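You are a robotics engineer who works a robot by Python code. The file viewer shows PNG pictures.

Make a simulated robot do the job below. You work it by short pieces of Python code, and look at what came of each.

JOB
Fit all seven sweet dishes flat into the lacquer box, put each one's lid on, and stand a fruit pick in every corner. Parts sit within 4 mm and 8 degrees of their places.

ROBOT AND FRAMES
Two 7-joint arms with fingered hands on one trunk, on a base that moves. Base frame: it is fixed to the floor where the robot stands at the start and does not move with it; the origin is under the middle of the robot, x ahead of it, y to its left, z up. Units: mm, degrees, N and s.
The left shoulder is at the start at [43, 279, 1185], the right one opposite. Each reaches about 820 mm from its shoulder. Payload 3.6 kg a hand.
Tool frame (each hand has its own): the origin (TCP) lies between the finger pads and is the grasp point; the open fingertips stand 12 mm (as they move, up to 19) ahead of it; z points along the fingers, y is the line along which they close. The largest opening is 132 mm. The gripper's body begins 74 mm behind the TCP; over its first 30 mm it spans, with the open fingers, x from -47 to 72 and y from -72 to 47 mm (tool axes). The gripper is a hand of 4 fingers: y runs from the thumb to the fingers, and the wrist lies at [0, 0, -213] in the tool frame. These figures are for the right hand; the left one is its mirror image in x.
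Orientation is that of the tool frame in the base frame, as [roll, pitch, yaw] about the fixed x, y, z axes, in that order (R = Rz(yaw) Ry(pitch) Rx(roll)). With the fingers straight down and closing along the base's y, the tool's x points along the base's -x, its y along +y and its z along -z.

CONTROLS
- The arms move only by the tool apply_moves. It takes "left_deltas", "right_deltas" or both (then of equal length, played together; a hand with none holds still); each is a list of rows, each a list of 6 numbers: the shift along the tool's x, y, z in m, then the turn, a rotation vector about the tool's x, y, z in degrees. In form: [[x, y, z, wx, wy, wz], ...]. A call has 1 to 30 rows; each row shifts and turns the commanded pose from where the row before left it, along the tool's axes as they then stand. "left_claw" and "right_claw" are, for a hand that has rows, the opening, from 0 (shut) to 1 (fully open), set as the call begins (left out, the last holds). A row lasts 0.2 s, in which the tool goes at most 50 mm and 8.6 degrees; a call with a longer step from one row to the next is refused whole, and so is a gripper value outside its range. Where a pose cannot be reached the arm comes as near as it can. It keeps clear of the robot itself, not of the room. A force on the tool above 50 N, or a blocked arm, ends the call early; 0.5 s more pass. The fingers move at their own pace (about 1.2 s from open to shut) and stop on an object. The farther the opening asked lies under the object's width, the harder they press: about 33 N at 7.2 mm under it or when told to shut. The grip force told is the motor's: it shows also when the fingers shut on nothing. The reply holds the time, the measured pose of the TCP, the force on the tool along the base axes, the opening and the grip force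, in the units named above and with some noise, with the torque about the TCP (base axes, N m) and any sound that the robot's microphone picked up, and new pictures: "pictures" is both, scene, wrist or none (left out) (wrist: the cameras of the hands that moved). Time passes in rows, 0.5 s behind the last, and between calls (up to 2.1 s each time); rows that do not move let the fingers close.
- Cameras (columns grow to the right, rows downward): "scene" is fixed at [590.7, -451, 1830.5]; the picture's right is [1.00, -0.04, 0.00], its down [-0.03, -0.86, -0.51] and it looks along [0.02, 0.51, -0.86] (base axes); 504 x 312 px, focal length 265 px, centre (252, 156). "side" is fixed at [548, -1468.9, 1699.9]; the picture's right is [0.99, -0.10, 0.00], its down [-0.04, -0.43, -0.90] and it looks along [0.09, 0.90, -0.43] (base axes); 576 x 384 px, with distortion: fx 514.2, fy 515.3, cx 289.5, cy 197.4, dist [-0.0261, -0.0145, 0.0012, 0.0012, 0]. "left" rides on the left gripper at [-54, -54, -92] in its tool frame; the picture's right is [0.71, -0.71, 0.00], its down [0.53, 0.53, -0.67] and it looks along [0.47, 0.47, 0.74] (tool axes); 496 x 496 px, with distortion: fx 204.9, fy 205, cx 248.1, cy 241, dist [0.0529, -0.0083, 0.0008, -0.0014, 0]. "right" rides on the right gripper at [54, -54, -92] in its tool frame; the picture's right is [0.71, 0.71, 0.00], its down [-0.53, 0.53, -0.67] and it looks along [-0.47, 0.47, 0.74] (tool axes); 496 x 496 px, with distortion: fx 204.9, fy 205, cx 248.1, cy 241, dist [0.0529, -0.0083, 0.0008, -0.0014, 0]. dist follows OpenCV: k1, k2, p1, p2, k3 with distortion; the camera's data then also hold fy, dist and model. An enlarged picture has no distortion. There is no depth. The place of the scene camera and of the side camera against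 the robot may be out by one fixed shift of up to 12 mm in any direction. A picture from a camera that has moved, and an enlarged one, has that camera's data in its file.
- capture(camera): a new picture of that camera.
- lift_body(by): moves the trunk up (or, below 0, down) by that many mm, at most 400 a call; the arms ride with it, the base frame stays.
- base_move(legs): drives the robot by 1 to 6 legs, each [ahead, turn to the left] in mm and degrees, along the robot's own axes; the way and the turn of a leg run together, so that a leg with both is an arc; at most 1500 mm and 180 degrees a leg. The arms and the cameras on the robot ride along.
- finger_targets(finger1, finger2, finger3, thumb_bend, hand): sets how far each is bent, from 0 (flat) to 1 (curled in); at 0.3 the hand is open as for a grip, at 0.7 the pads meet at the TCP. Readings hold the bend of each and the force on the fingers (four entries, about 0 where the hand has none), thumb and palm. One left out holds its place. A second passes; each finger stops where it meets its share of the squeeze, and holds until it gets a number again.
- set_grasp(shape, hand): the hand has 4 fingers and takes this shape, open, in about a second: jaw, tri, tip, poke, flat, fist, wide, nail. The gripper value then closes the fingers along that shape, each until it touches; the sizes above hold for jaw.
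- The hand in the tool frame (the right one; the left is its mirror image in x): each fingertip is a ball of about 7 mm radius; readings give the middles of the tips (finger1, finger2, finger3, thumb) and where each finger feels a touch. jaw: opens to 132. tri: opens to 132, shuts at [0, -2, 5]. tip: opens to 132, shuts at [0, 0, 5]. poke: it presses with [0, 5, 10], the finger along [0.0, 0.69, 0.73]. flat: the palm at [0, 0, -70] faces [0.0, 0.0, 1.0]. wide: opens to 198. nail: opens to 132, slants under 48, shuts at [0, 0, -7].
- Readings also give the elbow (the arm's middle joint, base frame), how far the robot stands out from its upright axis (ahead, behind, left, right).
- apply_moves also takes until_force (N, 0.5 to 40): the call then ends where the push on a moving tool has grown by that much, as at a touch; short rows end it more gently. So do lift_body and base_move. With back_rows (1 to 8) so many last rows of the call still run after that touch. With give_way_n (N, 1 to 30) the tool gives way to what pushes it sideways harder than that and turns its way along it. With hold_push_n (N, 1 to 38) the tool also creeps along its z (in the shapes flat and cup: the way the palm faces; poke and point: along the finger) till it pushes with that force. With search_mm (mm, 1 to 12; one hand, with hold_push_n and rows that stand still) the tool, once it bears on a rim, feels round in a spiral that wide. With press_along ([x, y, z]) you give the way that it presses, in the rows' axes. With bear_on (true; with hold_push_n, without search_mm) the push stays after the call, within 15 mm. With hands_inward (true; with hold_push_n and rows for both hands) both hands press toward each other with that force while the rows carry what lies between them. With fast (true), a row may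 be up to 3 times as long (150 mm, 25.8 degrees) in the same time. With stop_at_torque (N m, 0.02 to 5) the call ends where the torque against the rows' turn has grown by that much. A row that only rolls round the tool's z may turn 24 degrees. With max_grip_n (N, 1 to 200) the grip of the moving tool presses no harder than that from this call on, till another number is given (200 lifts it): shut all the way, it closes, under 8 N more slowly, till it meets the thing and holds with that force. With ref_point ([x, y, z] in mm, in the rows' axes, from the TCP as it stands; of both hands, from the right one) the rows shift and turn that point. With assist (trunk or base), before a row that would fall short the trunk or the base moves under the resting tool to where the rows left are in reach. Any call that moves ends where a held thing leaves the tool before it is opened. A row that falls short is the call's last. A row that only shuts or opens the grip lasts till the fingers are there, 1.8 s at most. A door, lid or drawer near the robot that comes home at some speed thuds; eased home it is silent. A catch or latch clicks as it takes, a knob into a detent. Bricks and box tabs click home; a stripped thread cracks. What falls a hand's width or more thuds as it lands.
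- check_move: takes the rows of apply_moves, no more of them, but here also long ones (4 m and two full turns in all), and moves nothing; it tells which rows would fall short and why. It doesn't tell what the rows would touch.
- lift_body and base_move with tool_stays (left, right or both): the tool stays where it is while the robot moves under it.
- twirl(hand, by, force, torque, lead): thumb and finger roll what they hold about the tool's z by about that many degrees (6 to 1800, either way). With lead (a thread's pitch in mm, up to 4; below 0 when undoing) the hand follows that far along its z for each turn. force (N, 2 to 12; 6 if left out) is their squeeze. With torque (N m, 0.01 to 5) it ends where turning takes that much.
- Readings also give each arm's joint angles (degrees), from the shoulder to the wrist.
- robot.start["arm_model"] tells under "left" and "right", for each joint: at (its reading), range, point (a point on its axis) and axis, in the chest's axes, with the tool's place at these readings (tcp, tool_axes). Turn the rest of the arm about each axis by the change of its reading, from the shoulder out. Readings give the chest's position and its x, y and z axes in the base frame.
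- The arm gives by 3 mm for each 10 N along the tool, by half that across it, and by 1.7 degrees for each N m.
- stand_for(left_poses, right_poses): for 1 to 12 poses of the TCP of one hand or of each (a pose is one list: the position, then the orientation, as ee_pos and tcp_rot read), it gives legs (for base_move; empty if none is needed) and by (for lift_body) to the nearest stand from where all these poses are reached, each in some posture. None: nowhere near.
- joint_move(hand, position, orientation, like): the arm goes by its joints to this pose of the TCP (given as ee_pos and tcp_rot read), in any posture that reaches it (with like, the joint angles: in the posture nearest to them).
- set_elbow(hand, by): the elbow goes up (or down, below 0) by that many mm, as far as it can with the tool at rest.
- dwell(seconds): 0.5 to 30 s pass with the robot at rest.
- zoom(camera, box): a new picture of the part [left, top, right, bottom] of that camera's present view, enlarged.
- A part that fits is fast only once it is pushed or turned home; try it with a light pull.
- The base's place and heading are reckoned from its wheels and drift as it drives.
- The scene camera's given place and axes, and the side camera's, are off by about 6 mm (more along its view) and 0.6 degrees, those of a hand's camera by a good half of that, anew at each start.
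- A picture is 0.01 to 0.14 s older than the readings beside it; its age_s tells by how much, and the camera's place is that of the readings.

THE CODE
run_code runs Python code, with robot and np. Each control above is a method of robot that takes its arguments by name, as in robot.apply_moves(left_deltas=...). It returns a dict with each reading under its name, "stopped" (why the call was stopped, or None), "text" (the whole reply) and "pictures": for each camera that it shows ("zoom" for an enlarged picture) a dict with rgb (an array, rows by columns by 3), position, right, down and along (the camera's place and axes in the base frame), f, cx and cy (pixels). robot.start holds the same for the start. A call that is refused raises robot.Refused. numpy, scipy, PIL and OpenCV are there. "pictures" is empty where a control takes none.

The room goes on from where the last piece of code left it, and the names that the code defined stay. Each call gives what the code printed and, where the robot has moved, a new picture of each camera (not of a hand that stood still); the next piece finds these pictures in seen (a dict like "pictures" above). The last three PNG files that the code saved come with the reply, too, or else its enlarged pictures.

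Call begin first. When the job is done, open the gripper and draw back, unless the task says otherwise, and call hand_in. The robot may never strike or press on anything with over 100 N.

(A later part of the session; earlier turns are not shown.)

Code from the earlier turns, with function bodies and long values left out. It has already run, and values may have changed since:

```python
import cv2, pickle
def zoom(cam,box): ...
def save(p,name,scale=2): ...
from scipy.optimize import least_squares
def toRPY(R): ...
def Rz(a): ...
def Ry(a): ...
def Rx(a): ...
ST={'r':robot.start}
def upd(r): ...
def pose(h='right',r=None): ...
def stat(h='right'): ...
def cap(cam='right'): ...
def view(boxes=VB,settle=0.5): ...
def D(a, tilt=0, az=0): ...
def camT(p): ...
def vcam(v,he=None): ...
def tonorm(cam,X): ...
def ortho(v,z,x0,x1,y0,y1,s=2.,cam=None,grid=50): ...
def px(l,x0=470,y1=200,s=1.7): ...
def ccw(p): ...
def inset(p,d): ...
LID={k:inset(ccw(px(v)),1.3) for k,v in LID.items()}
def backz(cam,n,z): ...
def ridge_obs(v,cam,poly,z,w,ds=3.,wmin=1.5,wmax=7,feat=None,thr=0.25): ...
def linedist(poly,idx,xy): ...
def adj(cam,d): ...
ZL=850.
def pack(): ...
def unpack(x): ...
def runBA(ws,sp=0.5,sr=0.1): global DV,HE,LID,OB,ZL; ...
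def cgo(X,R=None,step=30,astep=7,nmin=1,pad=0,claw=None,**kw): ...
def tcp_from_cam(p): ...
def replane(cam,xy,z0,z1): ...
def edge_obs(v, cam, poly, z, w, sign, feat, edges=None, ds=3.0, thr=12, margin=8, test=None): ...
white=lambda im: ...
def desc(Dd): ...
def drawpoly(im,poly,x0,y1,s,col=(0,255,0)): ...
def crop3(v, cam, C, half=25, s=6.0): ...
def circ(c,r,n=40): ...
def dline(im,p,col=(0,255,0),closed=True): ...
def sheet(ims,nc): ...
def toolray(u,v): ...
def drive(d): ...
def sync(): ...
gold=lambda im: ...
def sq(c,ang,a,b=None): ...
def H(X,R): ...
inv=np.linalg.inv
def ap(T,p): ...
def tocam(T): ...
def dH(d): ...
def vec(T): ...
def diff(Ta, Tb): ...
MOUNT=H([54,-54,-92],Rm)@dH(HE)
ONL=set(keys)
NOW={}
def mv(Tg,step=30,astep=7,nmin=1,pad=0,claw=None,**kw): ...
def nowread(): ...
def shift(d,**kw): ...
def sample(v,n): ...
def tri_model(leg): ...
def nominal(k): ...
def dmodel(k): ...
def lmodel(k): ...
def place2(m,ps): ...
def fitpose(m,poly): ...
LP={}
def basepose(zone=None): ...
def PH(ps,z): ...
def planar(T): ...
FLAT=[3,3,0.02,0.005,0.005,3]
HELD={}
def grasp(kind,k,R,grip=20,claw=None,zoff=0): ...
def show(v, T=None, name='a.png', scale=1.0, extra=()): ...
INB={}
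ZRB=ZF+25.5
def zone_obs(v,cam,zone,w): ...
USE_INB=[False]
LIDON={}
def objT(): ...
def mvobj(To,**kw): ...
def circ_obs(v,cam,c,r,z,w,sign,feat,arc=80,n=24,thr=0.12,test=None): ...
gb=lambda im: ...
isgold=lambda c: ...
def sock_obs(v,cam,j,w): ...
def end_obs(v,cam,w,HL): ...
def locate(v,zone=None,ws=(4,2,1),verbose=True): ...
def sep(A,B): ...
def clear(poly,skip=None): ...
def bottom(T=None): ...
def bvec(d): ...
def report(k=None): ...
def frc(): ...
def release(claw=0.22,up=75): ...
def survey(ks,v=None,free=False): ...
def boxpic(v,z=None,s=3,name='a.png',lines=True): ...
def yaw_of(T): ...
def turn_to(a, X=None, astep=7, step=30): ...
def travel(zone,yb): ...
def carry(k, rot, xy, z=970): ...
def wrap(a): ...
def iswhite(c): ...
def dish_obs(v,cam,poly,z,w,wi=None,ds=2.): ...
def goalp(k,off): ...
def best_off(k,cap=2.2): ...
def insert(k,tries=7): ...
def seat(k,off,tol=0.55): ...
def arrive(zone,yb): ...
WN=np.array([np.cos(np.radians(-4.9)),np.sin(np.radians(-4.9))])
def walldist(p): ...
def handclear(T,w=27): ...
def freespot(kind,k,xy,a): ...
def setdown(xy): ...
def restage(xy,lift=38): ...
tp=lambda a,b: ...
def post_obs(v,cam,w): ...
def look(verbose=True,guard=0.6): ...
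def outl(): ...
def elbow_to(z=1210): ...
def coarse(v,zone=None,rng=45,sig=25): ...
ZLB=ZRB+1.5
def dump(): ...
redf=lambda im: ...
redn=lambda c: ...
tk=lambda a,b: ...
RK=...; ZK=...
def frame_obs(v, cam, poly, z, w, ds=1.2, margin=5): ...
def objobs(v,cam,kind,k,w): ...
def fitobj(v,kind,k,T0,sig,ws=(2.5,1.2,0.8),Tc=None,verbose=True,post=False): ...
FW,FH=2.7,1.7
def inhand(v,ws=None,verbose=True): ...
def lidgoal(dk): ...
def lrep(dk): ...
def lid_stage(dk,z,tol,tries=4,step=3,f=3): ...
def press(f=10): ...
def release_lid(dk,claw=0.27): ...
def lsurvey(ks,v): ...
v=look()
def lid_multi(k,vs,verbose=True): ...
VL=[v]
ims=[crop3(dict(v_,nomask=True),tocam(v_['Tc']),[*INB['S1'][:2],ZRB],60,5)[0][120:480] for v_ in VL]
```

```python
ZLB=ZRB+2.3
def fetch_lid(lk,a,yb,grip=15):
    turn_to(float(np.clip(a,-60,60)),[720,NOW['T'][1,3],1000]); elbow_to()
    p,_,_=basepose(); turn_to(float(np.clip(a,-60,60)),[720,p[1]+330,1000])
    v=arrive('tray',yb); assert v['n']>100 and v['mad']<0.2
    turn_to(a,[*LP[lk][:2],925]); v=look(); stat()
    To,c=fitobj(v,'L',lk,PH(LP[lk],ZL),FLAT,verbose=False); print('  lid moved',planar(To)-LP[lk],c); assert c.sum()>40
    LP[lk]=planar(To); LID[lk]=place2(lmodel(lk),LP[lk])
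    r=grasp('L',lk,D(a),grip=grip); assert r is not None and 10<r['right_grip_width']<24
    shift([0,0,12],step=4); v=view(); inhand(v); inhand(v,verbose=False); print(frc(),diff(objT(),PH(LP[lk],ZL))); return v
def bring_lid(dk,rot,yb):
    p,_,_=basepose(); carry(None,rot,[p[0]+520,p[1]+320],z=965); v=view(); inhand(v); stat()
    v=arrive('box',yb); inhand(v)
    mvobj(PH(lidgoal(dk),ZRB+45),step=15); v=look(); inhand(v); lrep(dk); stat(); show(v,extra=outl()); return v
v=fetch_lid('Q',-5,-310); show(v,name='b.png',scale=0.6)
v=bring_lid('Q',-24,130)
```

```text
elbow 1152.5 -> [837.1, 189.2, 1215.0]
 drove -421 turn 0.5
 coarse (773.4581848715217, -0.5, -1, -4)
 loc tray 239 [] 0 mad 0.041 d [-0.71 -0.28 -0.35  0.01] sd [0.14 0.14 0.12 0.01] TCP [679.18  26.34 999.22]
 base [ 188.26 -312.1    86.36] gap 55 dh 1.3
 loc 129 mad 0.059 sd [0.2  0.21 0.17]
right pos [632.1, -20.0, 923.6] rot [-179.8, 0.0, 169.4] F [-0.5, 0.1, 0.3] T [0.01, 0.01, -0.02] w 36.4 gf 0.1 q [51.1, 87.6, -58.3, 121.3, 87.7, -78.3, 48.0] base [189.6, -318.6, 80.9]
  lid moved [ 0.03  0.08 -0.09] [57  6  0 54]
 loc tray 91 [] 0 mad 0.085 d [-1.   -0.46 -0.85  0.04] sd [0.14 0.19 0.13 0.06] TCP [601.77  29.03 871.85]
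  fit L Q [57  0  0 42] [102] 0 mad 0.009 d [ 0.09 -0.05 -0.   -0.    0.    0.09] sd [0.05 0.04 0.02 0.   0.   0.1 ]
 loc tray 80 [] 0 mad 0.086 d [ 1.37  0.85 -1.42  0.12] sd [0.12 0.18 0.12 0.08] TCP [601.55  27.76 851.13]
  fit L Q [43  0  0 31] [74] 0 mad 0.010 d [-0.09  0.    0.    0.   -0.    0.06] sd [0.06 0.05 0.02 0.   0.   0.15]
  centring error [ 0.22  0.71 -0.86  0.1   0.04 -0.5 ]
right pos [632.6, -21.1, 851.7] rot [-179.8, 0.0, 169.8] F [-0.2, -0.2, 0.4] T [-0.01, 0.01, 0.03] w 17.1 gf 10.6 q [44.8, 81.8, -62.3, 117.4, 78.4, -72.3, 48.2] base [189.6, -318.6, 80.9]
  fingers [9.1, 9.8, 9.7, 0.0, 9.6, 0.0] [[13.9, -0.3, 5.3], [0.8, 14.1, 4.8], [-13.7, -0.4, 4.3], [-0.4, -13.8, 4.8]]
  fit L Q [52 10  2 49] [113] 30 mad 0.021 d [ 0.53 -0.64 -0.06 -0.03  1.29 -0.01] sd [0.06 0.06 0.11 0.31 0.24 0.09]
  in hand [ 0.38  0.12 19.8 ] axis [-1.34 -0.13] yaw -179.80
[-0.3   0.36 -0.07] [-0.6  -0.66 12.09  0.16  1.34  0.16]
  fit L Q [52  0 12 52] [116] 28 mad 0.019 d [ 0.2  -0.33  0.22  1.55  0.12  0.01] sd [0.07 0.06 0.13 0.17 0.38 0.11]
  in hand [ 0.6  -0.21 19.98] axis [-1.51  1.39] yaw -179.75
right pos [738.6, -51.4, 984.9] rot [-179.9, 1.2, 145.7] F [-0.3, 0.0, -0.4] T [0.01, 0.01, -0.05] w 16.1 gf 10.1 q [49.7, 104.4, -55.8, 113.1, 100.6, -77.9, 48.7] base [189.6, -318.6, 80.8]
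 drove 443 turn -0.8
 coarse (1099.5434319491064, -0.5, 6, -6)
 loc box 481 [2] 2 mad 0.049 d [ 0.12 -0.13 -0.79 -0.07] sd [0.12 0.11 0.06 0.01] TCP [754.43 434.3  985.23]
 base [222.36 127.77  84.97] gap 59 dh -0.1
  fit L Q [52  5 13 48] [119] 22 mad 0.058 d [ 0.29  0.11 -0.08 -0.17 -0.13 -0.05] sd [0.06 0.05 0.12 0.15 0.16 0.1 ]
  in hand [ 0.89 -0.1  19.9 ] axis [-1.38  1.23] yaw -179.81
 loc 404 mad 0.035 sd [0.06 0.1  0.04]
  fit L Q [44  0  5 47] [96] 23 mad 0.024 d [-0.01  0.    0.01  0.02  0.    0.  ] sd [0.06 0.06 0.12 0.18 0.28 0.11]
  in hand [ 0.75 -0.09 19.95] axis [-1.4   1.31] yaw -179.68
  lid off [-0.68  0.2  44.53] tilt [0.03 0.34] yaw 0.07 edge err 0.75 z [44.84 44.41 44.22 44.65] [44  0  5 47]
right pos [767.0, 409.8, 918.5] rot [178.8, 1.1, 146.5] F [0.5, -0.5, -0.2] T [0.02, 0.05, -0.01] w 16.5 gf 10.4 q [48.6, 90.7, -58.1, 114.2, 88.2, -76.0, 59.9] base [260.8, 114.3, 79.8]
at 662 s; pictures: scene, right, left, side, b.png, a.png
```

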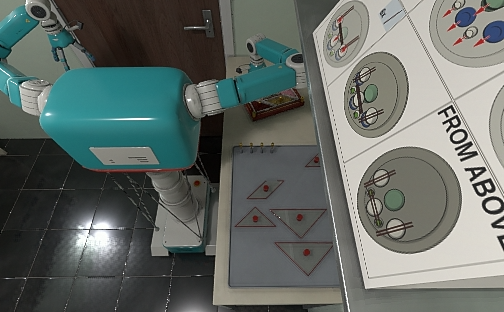

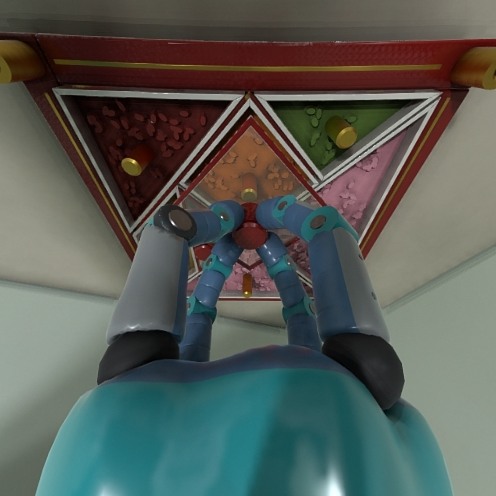

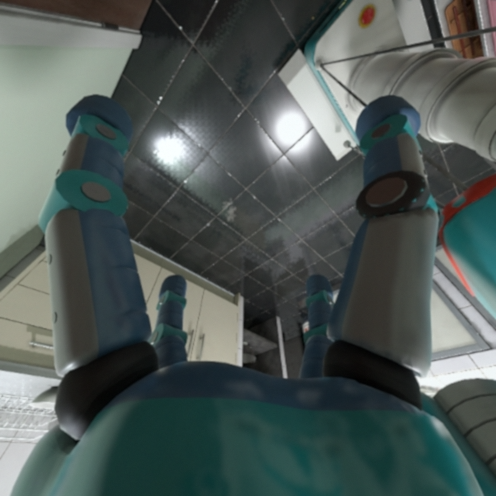

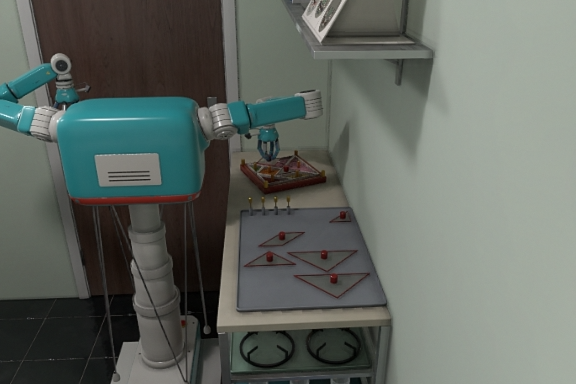

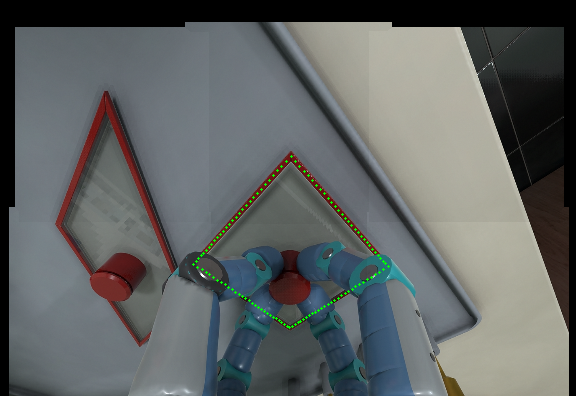

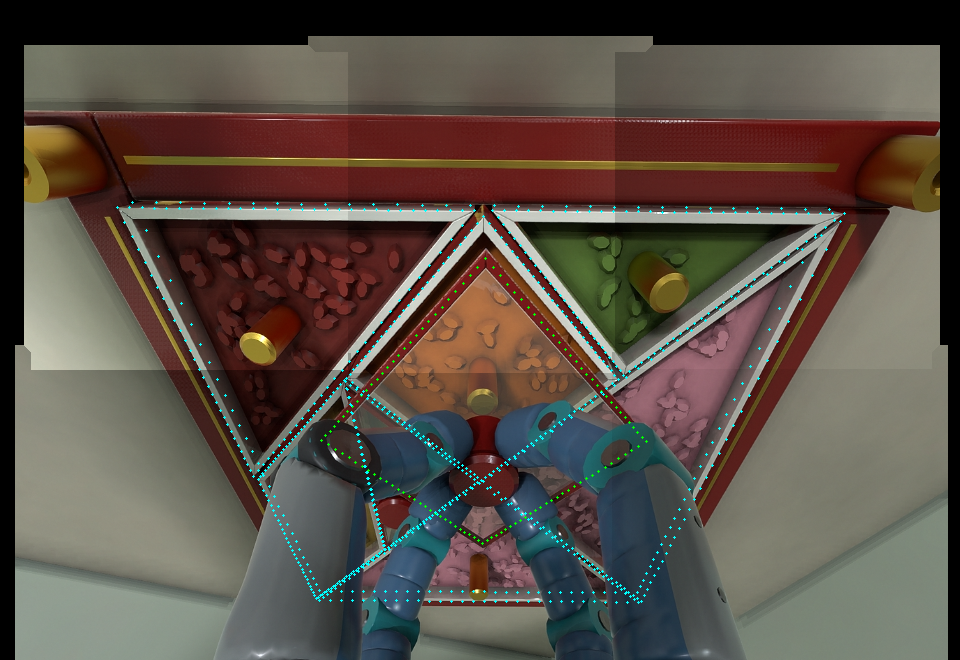

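```python
def put_lid(dk,tol=0.7):
    v,ok=lid_stage(dk,29,1.2)
    if ok: v,ok=lid_stage(dk,9,tol,tries=5)
    if not ok: show(v,extra=outl()); return False
    for i in range(3):
        T=objT(); e=diff(PH(lidgoal(dk),0),T)
        r=shift([0.4*e[0],0.4*e[1],ZRB-2-T[2,3]],step=1,until_force=3); v=look(False); e,err=lrep(dk); print('    F',frc())
        m=lmodel(dk); zz=ap(objT(),np.c_[m,np.zeros(len(m))])[:,2]-ZRB
        if e[2]<3.3 and zz.max()<4.2: break
        shift([0,0,5],step=2); v=look(False); v,ok=lid_stage(dk,9,tol*0.8,tries=5)
    else: show(v,extra=outl()); return False
    press(10); v=look(False); e,err=lrep(dk)
    release_lid(dk); return True
if put_lid('Q'):
    v1=look(); turn_to(30,[740,450,950]); v2=look(); lid_multi('Q',[v1,v2]); boxpic(v2,s=2,lines=False)
```

```text
lid off [ 1.12  0.34 28.46] tilt [-0.1 -0.2] yaw 0.05 edge err 0.87 z [28.31 28.61 28.62 28.31] [52  0  8 50]
    F [ 0.06 -0.14 -0.41]
  lid off [-0.93 -0.08  9.31] tilt [-0.39 -0.22] yaw -0.49 edge err 1.11 z [9.21 9.73 9.42 8.89] [51  0 13 51]
    F [-0.27  0.06  0.06]
  lid off [-0.   -0.32  8.66] tilt [ 0.17 -0.  ] yaw -0.01 edge err 0.29 z [8.61 8.5  8.71 8.82] [52  0 14 51]
    F [ 0.4  -0.12 -0.41]
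STOPPED: stopped in row 8 (right hand): the force on the tool changed by as much as was asked; the commanded pose now lies on the row's line, as far along as the tool got
  lid off [0.84 0.04 4.03] tilt [ 0.14 -0.19] yaw 0.07 edge err 0.76 z [3.81 3.95 4.24 4.1 ] [51  0  3 51]
    F [-0.17 -0.31  1.74]
  lid off [0.42 0.2  8.51] tilt [-0.53  0.06] yaw -0.02 edge err 0.39 z [8.71 8.99 8.31 8.04] [51  0 12 52]
    F [ 0.28 -0.13 -0.01]
STOPPED: stopped in row 10 (right hand): the force on the tool changed by as much as was asked; the commanded pose now lies on the row's line, as far along as the tool got
  lid off [0.86 0.03 2.49] tilt [-0.59  0.19] yaw -0.05 edge err 0.77 z [2.82 2.98 2.16 2.  ] [51  0  3 52]
    F [-0.37 -0.43  2.06]
["right joints allow a turn about the tool's z of: [110.0, -230.0]"] [ 0.81 -1.26  8.65] [-0.7  1.  -0.5]
  lid off [0.88 0.22 2.02] tilt [-0.24  0.07] yaw -0.00 edge err 0.67 z [2.15 2.22 1.89 1.81] [50  0  3 51]
 loc 478 mad 0.045 sd [0.08 0.11 0.04]
 loc 525 mad 0.059 sd [0.11 0.07 0.06]
  lid Q [160, 92] vs dish [0.58 1.14 0.01] z 2.31 corner z [2.51 2.41 2.11 2.21] inset 0.07 sd z 0.18
at 688 s; pictures: scene, right, side, a.png
```

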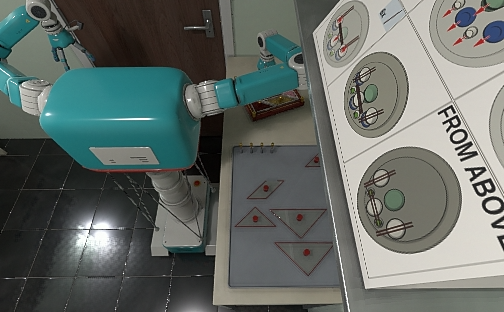

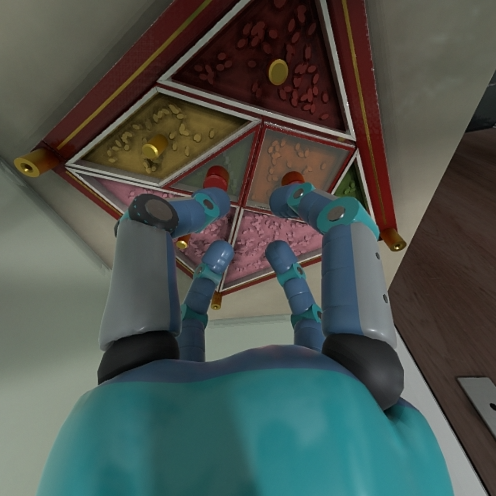

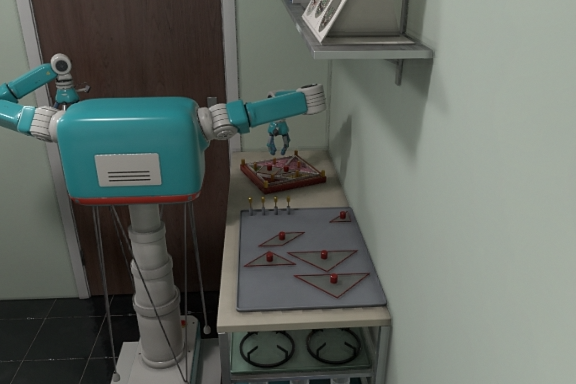

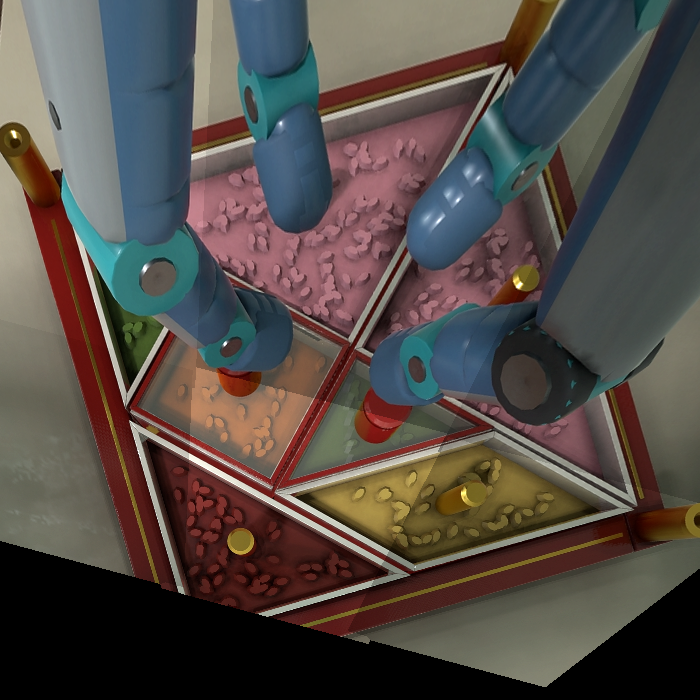

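```python
USE_INB[0]=False; survey([k for k in INB if k not in LIDON],v2); USE_INB[0]=True
v=fetch_lid('P',85,-370,grip=18); show(v,name='b.png',scale=0.6)
v=bring_lid('P',-24.5,80)
```

```text
L1 [68 64 50] off [ 0.65 -0.06  0.08] rot [ 0.   -0.    0.01] {'w0': 1.77, 'w1': 0.16, 'w2': 1.88, 'L2': 2.22, 'P': 1.55, 'S1': 1.14, 'Q': 2.2}
   L2 [74 84 21] off [0.5  0.9  0.04] rot [ 0.   -0.    0.05] {'w1': 1.36, 'w2': -0.17, 'w3': 2.29, 'L1': 2.15, 'S2': 1.61, 'S1': 2.25, 'Q': 1.26}
   P [70 44 70 47] off [0.13 0.24 0.01] rot [ 0.   -0.   -0.46] {'w0': 0.51, 'w1': 1.92, 'L1': 1.47, 'M': 2.51, 'S1': 0.42, 'Q': 1.68}
   M [ 44 101  56] off [-0.68 -1.01  0.03] rot [0.   0.   0.06] {'w0': -0.01, 'w3': 0.28, 'P': 2.49, 'S2': 4.11, 'S1': 3.73, 'Q': 3.09}
   S2 [ 1 58 25] off [-0.76  1.57  0.  ] rot [0.   0.   0.05] {'w2': 0.27, 'w3': 0.02, 'L2': 1.75, 'M': 3.97, 'Q': 2.61}
 elbow 1244.7 -> [861.4, 112.0, 1218.5]
 drove -501 turn 1.0
 coarse (498.3078321935616, -0.5, 4, -6)
 loc tray 150 [] 0 mad 0.043 d [-0.22  0.32 -0.26 -0.26] sd [0.25 0.33 0.19 0.01] TCP [ 673.38  -33.88 1001.87]
 base [ 186.84 -381.25   86.7 ] gap 50 dh 1.6
 loc 115 mad 0.041 sd [0.2  0.23 0.14]
right pos [703.9, -106.5, 922.6] rot [-179.8, -0.1, -100.9] F [-0.4, 0.4, 0.0] T [-0.01, -0.01, 0.01] w 35.9 gf 0.0 q [27.6, 90.8, -33.7, 113.0, 88.8, -81.2, -58.1] base [181.5, -391.3, 80.8]
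  lid moved [-0.    0.05  0.  ] [ 0 43 38  0]
 loc tray 85 [] 0 mad 0.056 d [ 0.01  1.22 -0.71  0.04] sd [0.22 0.21 0.16 0.05] TCP [674.49 -42.89 872.27]
  fit L P [ 0 11 48  0] [59] 0 mad 0.010 d [ 0.28 -0.03 -0.    0.   -0.    0.04] sd [0.17 0.08 0.02 0.   0.   0.1 ]
 loc tray 69 [] 0 mad 0.074 d [ 0.06 -1.31  0.48  0.08] sd [0.21 0.2  0.16 0.05] TCP [673.84 -44.6  849.56]
  fit L P [ 0  0 70  0] [70] 0 mad 0.012 d [-0.02  0.02  0.    0.   -0.    0.1 ] sd [2.29 1.94 0.02 0.   0.   0.07]
  centring error [ 1.28  0.97  0.71  0.08 -0.41 -0.04]
right pos [702.0, -106.6, 850.5] rot [-179.9, -0.1, -101.0] F [-0.2, -0.4, 0.9] T [0.01, 0.01, -0.02] w 15.1 gf 12.9 q [24.1, 83.7, -38.4, 109.2, 79.9, -76.1, -58.1] base [181.4, -391.3, 80.7]
  fingers [13.1, 12.8, 12.7, 0.0, 12.3, 0.0] [[14.5, -0.4, 5.4], [0.4, 14.0, 5.0], [-13.8, -0.4, 5.1], [0.1, -13.6, 4.8]]
  fit L P [ 0 20 74 17] [111] 30 mad 0.057 d [-0.23  0.02 -0.1  -1.09 -1.04  0.15] sd [0.09 0.12 0.18 0.7  0.6  0.13]
  in hand [-0.23  0.02 18.9 ] axis [ 1.04 -1.09] yaw 44.88
[-0.25 -0.17  0.  ] [ 0.19  0.27 12.2   1.69  1.53  0.05]
  fit L P [ 0 21 84 21] [127] 29 mad 0.031 d [ 0.01 -0.03  0.    0.04 -0.27  0.07] sd [0.08 0.12 0.19 0.61 0.58 0.12]
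  in hand [-0.26  0.06 18.8 ] axis [ 1.81 -1.62] yaw 44.89
right pos [730.3, -126.8, 983.9] rot [-178.0, -1.5, -125.0] F [0.1, -0.3, -0.2] T [0.02, -0.01, 0.0] w 15.1 gf 12.6 q [28.2, 99.7, -29.5, 111.3, 98.4, -85.5, -40.2] base [181.4, -391.3, 80.7]
 drove 463 turn -0.9
 coarse (682.4179341634275, -0.5, 6, -6)
 loc box 395 [0, 1] 4 mad 0.030 d [-0.63  0.39 -1.03  0.03] sd [0.19 0.09 0.08 0.01] TCP [748.14 391.31 984.54]
 base [218.95  86.41  85.01] gap 58 dh -0.1
  fit L P [ 0 18 83 18] [119] 22 mad 0.023 d [ 0.02  0.07  0.04 -0.07  0.02  0.04] sd [0.07 0.08 0.14 0.23 0.23 0.1 ]
  in hand [-0.24  0.12 18.84] axis [ 1.8  -1.69] yaw 44.93
 loc 357 mad 0.032 sd [0.12 0.05 0.06]
  fit L P [ 0 19 84  4] [111] 23 mad 0.020 d [ 0.   -0.01 -0.02  0.02 -0.02  0.01] sd [0.07 0.09 0.14 0.24 0.24 0.1 ]
  in hand [-0.25  0.1  18.77] axis [ 1.84 -1.62] yaw 44.97
  lid off [ 0.83 -0.02 44.33] tilt [ 0.05 -0.4 ] yaw -0.24 edge err 0.72 z [44.5  43.74 44.17 44.93] [ 0 19 84  4]
right pos [874.6, 334.1, 917.8] rot [-178.2, -1.5, -125.4] F [-0.5, 1.3, -0.1] T [0.0, -0.04, 0.0] w 15.2 gf 12.5 q [25.4, 92.0, -33.8, 96.7, 91.5, -81.3, -52.1] base [259.1, 70.3, 79.4]
at 717 s; pictures: scene, right, left, side, b.png, a.png
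```

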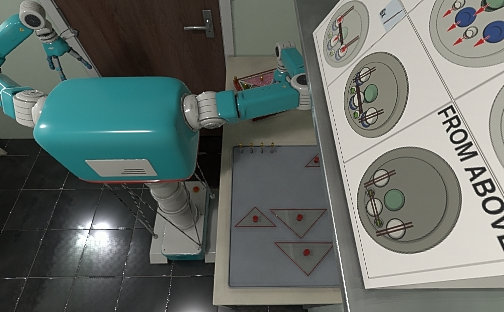

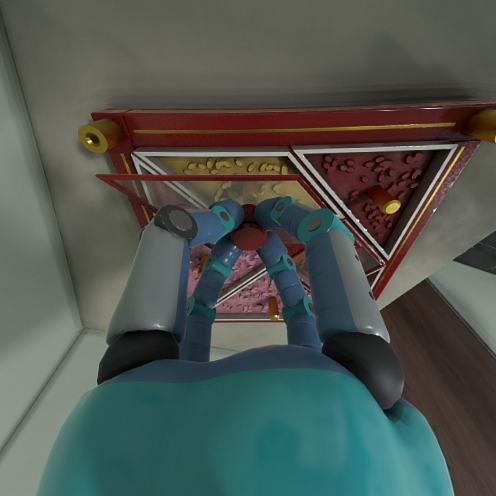

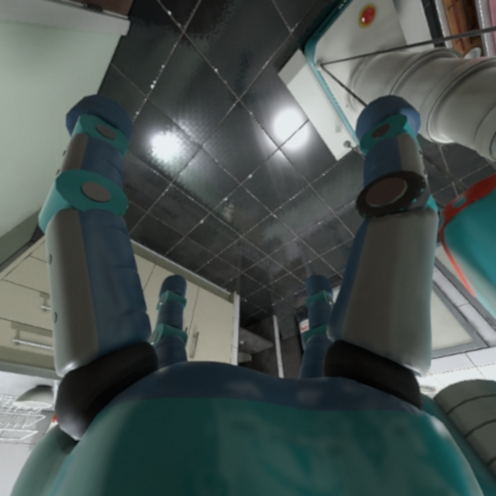

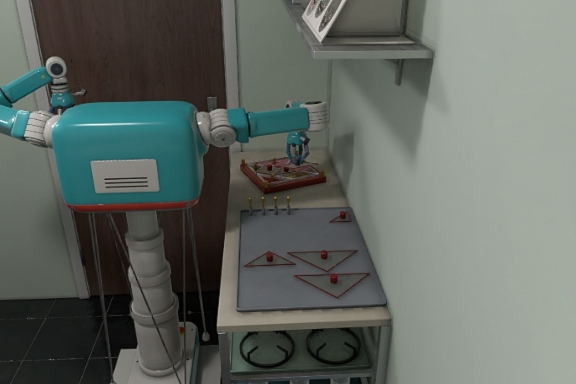

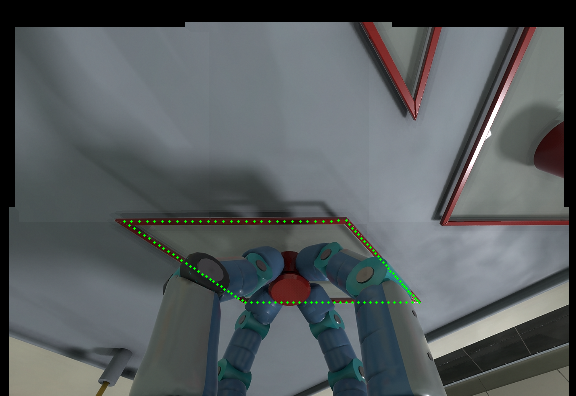

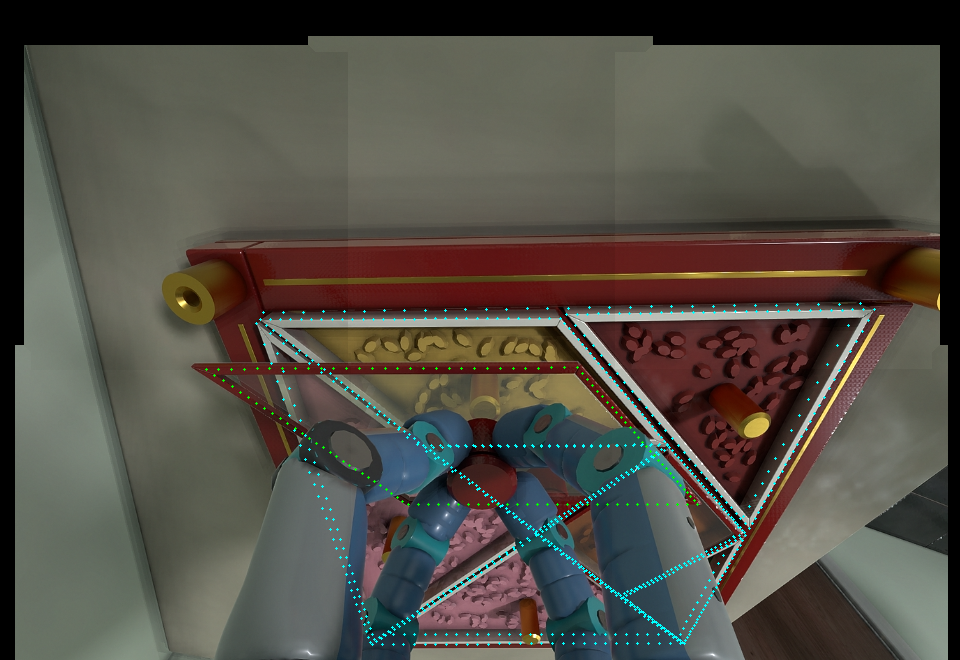

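```python
def lidcrop(v,name='a.png',half=75,s=7):
    cam=tocam(inv(HELD['G'])@MOUNT); m=lmodel(HELD['k']); o=frame_obs(v,cam,m,0,0.8)
    im,pr=crop3(dict(v,nomask=True),cam,[0,0,5],half,s); dline(im,pr(circ([0,0,ZK],RK)))
    for d_ in (-FW/2,FW/2): dline(im,pr(np.c_[inset(m,d_),np.full(len(m),0.9)]),(0,255,255))
    for q in pr(backz(cam,o[:,1:3],0)): cv2.circle(im,(int(q[0]),int(q[1])),1,(0,255,0),-1)
    n=im.shape[0]; save(im[int(n*0.25):int(n*0.8)],name,1)
lidcrop(v)
```

```text
at 717 s; pictures: a.png
```

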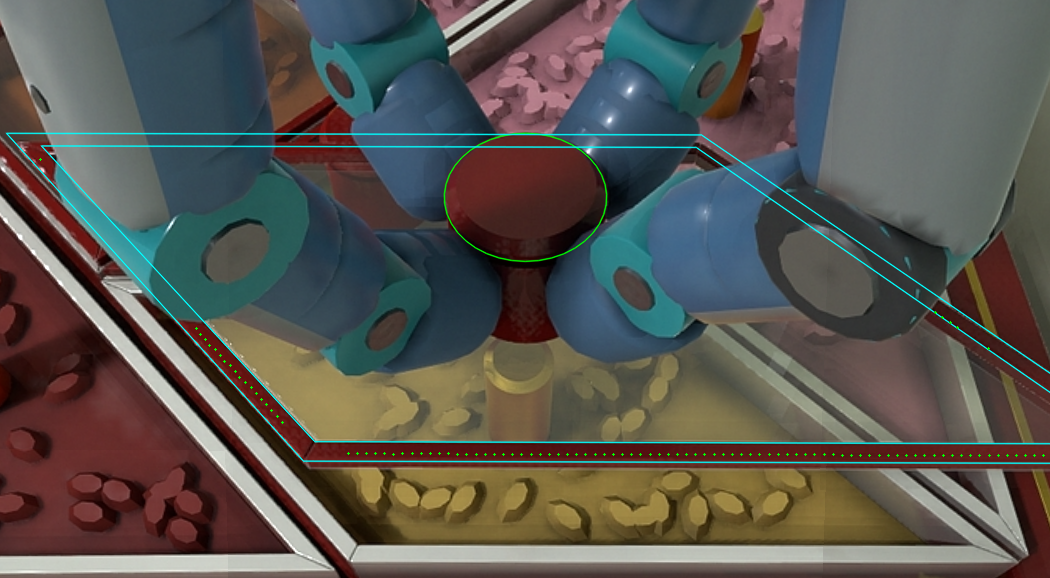

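```python
cam=tocam(inv(HELD['G'])@MOUNT); m=lmodel('P')
for w in (2.5,):
    o=frame_obs(v,cam,m,0,w); print([(int(e),int((o[:,0]==e).sum()),np.round(np.median(linedist(m,o[o[:,0]==e,0].astype(int),backz(cam,o[o[:,0]==e,1:3],0))),2)) for e in set(o[:,0])])
G1,c=fitobj(v,'L','P',HELD['G'],[1,1,1,3,3,2],ws=(2.5,2.5,1.5,0.8),Tc=MOUNT,post=False); print(G1[:3,3],np.degrees(G1[:2,2]))
cam=tocam(inv(G1)@MOUNT); v['nomask']=True; op=circ_obs(v,cam,[0,0],RK,ZK,1.5,-1,redf,arc=85,thr=10,test=tk,n=30); v['nomask']=False
print(np.linalg.norm(backz(cam,op,ZK)[:,:2],axis=1)-RK)
G0=HELD['G'].copy(); HELD['G']=G1; lidcrop(v)
```

```text
[(0, 1, np.float64(-1.53)), (1, 24, np.float64(-0.02)), (2, 84, np.float64(0.01)), (3, 5, np.float64(-0.51))]
  fit L P [ 2 20 84  9] [115] 0 mad 0.014 d [-0.07 -0.36  0.8   1.71  2.15 -0.16] sd [0.1  0.3  0.34 0.28 0.72 0.27]
[-0.32 -0.27 19.57] [-0.31  0.09]
[-0.07  0.01 -0.01 -0.75 -0.55 -0.4  -0.21 -0.05  0.1   0.23  0.33  0.6   0.58  0.6   0.52  0.57  0.58  0.57  0.55  0.57  0.51  0.49]
at 717 s; pictures: a.png
```

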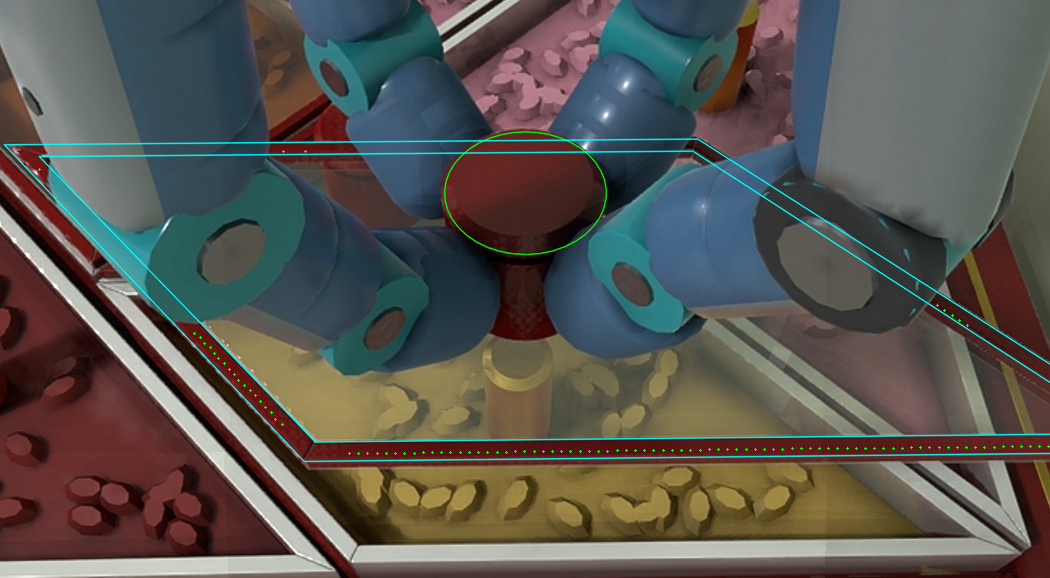

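```python
RK,ZK=9.2,22.96
_co=circ_obs
def circ_obs(v,cam,c,r,z,w,sign,feat,arc=80,n=24,thr=0.12,test=None):
    if test is tk: arc,n=50,16
    return _co(v,cam,c,r,z,w,sign,feat,arc,n,thr,test)
inhand(v);inhand(v)
if put_lid('P'):
    v1=look(); turn_to(10,[800,440,950]); v2=look(); lid_multi('P',[v1,v2]); lid_multi('S1',[v1,v2]); boxpic(v2,s=2,lines=False)
```

```text
fit L P [ 2 19 84  9] [114] 9 mad 0.016 d [ 0.02  0.07  0.05  0.06 -0.11  0.06] sd [0.08 0.11 0.14 0.19 0.24 0.12]
  in hand [-0.3  -0.2  19.62] axis [-0.2   0.15] yaw 44.88
  fit L P [ 2 19 84  9] [114] 9 mad 0.015 d [ 0.    0.05  0.05  0.03 -0.11  0.05] sd [0.08 0.1  0.13 0.19 0.23 0.12]
  in hand [-0.29 -0.15 19.66] axis [-0.09  0.18] yaw 44.92
  lid off [-0.83 -0.18 28.16] tilt [0.11 0.49] yaw 0.10 edge err 0.70 z [28.05 28.91 28.27 27.41] [ 6 18 84 16]
    F [ 0.11  0.07 -0.33]
  lid off [-0.46 -0.07  9.36] tilt [ 0.11 -0.12] yaw 0.05 edge err 0.36 z [9.47 9.18 9.25 9.54] [ 1 19 84 22]
    F [-0.15  0.29 -0.34]
STOPPED: stopped in row 12 (right hand): the force on the tool changed by as much as was asked; the commanded pose now lies on the row's line, as far along as the tool got
  lid off [-0.05  0.39  1.84] tilt [ 0.1  -0.19] yaw -0.18 edge err 0.65 z [1.96 1.56 1.71 2.12] [ 0 18 84 18]
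    F [0.58 0.55 1.84]
["right joints allow a turn about the tool's z of: [220.0, -120.0]"] [ 0.29 -0.21  8.45] [ 1.7 -0.9 -1.3]
  lid off [-0.09  0.67  1.39] tilt [ 0.33 -0.45] yaw -0.29 edge err 1.09 z [1.74 0.73 1.04 2.04] [ 2 18 84 20]
 loc 419 mad 0.050 sd [0.13 0.05 0.06]
 loc 412 mad 0.065 sd [0.14 0.08 0.07]
  lid P [158, 188] vs dish [ 0.1   0.6  -0.06] z 1.89 corner z [1.75 1.81 2.02 1.96] inset -0.04 sd z 0.31
  lid S1 [23, 66] vs dish [0.8  0.95 0.05] z 0.61 corner z [0.3  1.05 0.49] inset -0.00 sd z 2.34
at 736 s; pictures: scene, right, side, a.png
```

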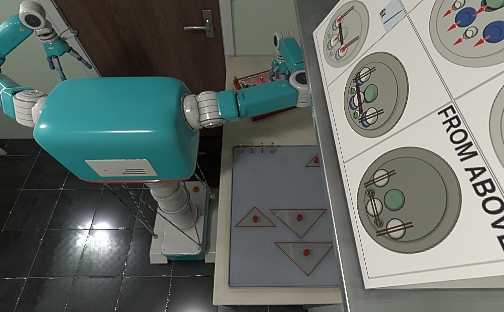

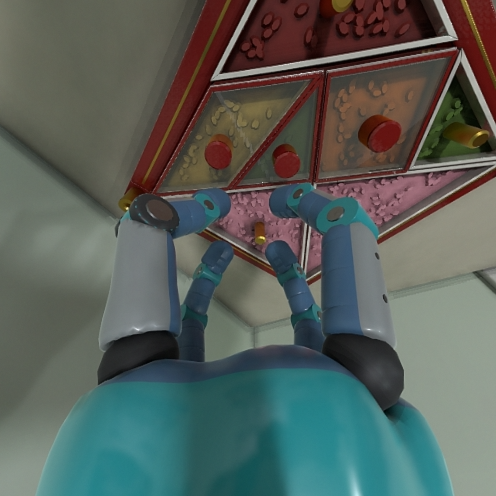

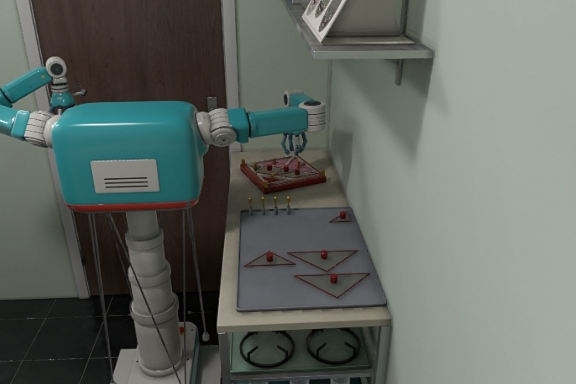

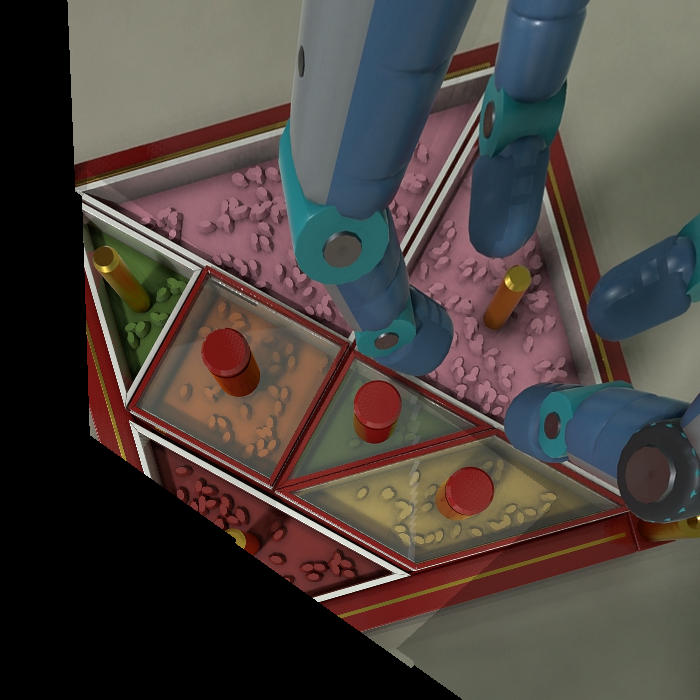

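```python
turn_to(-60,[720,430,1000]); elbow_to()
v=arrive('tray',-330)
R=D(-49.9,19,-4.9)
mv(H([830,70,930],R),claw=0.25); v=view(); locate(v); stat(); print(ST['r']['right_elbow'])
mv(H(np.r_[LP['S2'][:2]-6*WN,885]-5*R[:,2],R),step=8,until_force=4); v=view(); locate(v); print(handclear(NOW['T'],33))
r=grasp('L','S2',R,grip=12,claw=0.25,zoff=0.5)
r=shift([-3,0,9],step=3); v=view(); inhand(v); print(frc(),diff(objT(),PH(LP['S2'],ZL))); show(v,scale=0.7)
```

```text
elbow 1198.1 -> [853.6, 82.1, 1198.1]
 drove -418 turn 0.7
 coarse (468.3558585546381, 0.0, -1, -7)
 loc tray 259 [] 0 mad 0.087 d [-1.17 -0.51 -1.15  0.2 ] sd [0.17 0.11 0.15 0.01] TCP [ 677.84   25.35 1000.65]
 base [ 186.59 -327.02   86.78] gap 55 dh 1.7
 loc tray 60 [] 0 mad 0.078 d [ 0.84  0.75  1.41 -0.24] sd [0.36 0.38 0.29 0.08] TCP [828.75  69.2  931.26]
right pos [866.3, -16.8, 929.1] rot [166.4, 13.3, 122.3] F [0.1, -0.2, -0.1] T [0.01, 0.04, 0.01] w 34.5 gf 0.0 q [39.6, 81.5, -40.3, 84.6, 68.6, -89.9, 58.1] base [186.3, -341.9, 80.6]
[775.9, -292.9, 1157.0]
 loc tray 34 [] 0 mad 0.054 d [ 0.73 -2.2   0.41  0.1 ] sd [0.3  0.32 0.43 0.14] TCP [903.29  68.45 886.71]
{'tip': 17.7, 'dip': 15.2, 'knuckle': 13.9, 'palm': 19.2, 'wrist': 41.6, 'cam': 123.2}
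 loc tray 26 [] 0 mad 0.025 d [ 0.84  1.27 -0.01  0.16] sd [0.48 0.41 0.8  0.2 ] TCP [906.46  67.93 871.76]
  fit L S2 [ 0 54 27] [81] 0 mad 0.009 d [-0.28  0.02 -0.    0.   -0.   -0.03] sd [0.09 0.07 0.02 0.   0.   0.11]
 loc tray 24 [] 0 mad 0.097 d [-1.55 -2.15 -0.83  0.61] sd [0.35 0.44 0.31 0.3 ] TCP [906.63  68.13 850.34]
  fit L S2 [ 0 38  0] [38] 0 mad 0.012 d [-0.31  0.37 -0.   -0.    0.    0.45] sd [2.28 1.95 0.02 0.   0.   0.21]
  centring error [-0.49  0.05  0.16  0.05  0.39 -0.49]
right pos [942.9, -26.9, 851.3] rot [166.2, 13.6, 122.1] F [1.1, 0.1, 1.0] T [0.0, 0.06, -0.01] w 19.3 gf 12.1 q [37.2, 73.4, -42.4, 61.9, 64.4, -77.4, 43.8] base [186.2, -341.9, 80.5]
  fingers [11.6, 9.7, 9.7, 0.1, 10.3, 0.0] [[14.8, -0.1, 4.9], [0.3, 14.4, 3.7], [-13.4, -0.2, 3.7], [0.7, -14.7, 4.8]]
  fit L S2 [ 0 15  0] [16] 15 mad 0.036 d [ 0.33  0.57 -0.32  0.15 -0.68  2.64] sd [0.28 0.35 0.37 1.3  1.2  0.77]
  in hand [ 4.05 -3.14 18.05] axis [-13.43  12.96] yaw -175.65
[ 0.39  0.03 -0.08] [-3.49  1.02  9.36  0.29 -0.4  -2.26]
at 756 s; pictures: scene, right, left, side, a.png
```

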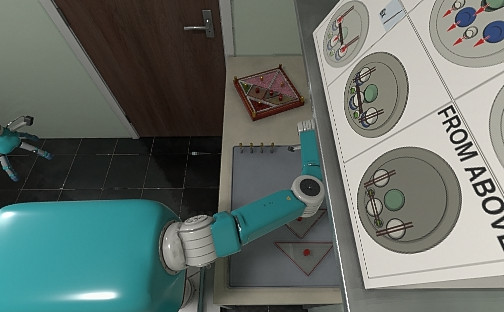

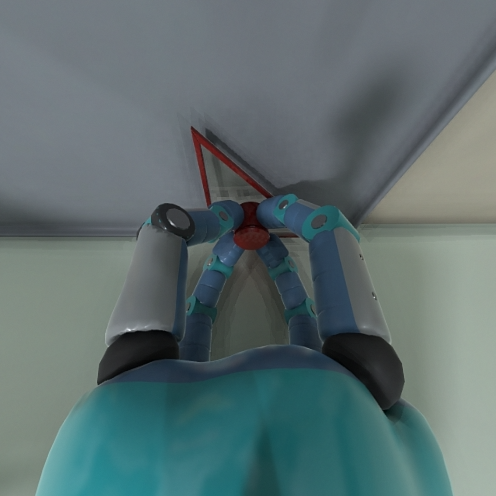

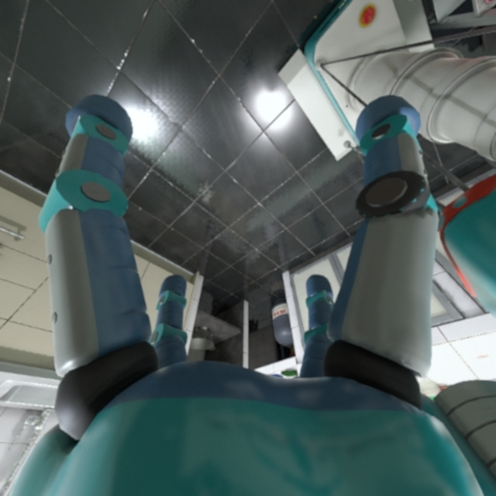

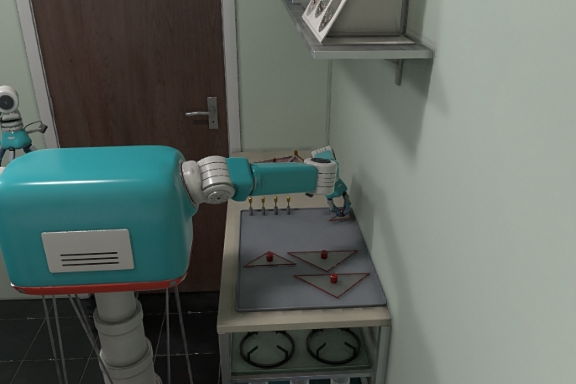

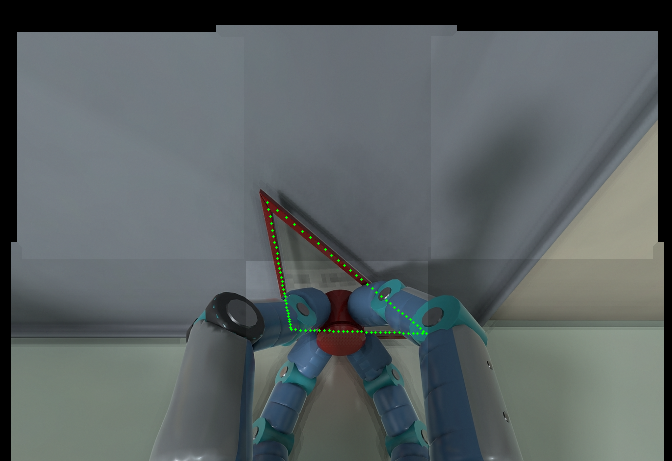

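```python
cam=tocam(inv(HELD['G'])@MOUNT); m=lmodel('S2')
FW,FH=2.95,1.35
for i in range(3): inhand(v,ws=(3,2.5,1.2,0.8))
show(v,name='b.png',scale=0.6)
xy=[740,-40]; a=planar(objT())[2]; print(freespot('L','S2',xy,a))
shift([-6,0,20],step=8); mvobj(PH([*xy,a],ZL+30),step=20); v=view(); locate(v); inhand(v,ws=(2.5,1.2,0.8))
mvobj(PH([*xy,a],ZL+6),step=6,until_force=3); v=view(); inhand(v); nowread(); print(diff(objT(),PH([*xy,a],ZL)))
mvobj(PH([*xy,a],ZL-5),step=1.5,until_force=2.5); print(diff(objT(),PH([*xy,a],ZL)),frc())
ps=planar(objT()); mv(NOW['T'],claw=0.27,pad=3); HELD.clear(); shift([0,0,25],step=6); shift([0,0,35],step=15)
turn_to(-95,[*ps[:2],925]); v=look(); To,c=fitobj(v,'L','S2',PH(ps,ZL),FLAT,ws=(4,3,2,1)); LP['S2']=planar(To); LID['S2']=place2(lmodel('S2'),LP['S2']); ONL.add('S2')
show(v,extra=[np.c_[LID['S2'],np.full(3,ZL)]],scale=0.7); stat()
```

```text
fit L S2 [ 0 38 33] [71] 15 mad 0.019 d [-0.06 -0.24 -0.27 -0.77 -0.73 -0.36] sd [0.25 0.23 0.3  0.71 0.92 0.39]
  in hand [ 3.99 -3.38 17.78] axis [-12.65  12.31] yaw -176.19
  fit L S2 [ 0 37  6] [43] 15 mad 0.014 d [-0.09 -0.03  0.04  0.57 -0.35  0.19] sd [0.26 0.25 0.33 1.32 0.96 0.6 ]
  in hand [ 3.9  -3.41 17.81] axis [-12.37  12.82] yaw -175.89
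  fit L S2 [ 0 36  1] [37] 15 mad 0.012 d [-0.03  0.15  0.19  0.48  0.14  0.21] sd [0.27 0.32 0.36 1.29 1.13 0.61]
  in hand [ 3.88 -3.26 18.01] axis [-12.55  13.23] yaw -175.58
65.5801205394966
 loc tray 85 [] 0 mad 0.050 d [-2.03  4.52  0.41 -0.59] sd [0.28 0.21 0.42 0.06] TCP [738.07 -38.27 881.4 ]
  fit L S2 [ 0 38  0] [38] 12 mad 0.012 d [-0.04  0.23  0.03  0.18  0.34  0.65] sd [0.28 0.36 0.38 1.37 1.21 0.62]
  in hand [ 3.84 -3.04 18.04] axis [-13.02  13.25] yaw -174.88
  fit L S2 [0 9 0] [9] 12 mad 0.049 d [-0.    0.26  0.12  0.17  0.21 -0.8 ] sd [0.29 0.36 0.38 1.43 1.22 1.58]
  in hand [ 3.84 -2.78 18.16] axis [-13.03  13.6 ] yaw -175.64
[-0.85 -0.01  5.43  0.05  0.81  0.68]
STOPPED: stopped in row 7 (right hand): the force on the tool changed by as much as was asked; the commanded pose now lies on the row's line, as far along as the tool got
[-1.2   0.94 -0.46 -0.21  0.34  0.12] [-0.4  0.1  1.1]
 loc 132 mad 0.115 sd [0.32 0.16 0.19]
  fit L S2 [ 7 18  0] [25] 0 mad 0.021 d [-0.58 -3.11  0.   -0.    0.    2.47] sd [0.13 0.21 0.02 0.   0.   0.22]
right pos [766.4, -116.6, 924.1] rot [179.5, 0.0, 79.0] F [0.0, 0.4, -0.3] T [0.0, -0.04, 0.01] w 35.9 gf 0.1 q [15.9, 106.6, -33.7, 111.8, 98.9, -66.7, 109.0] base [186.2, -341.9, 80.5]
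at 771 s; pictures: scene, right, side, b.png, a.png
```

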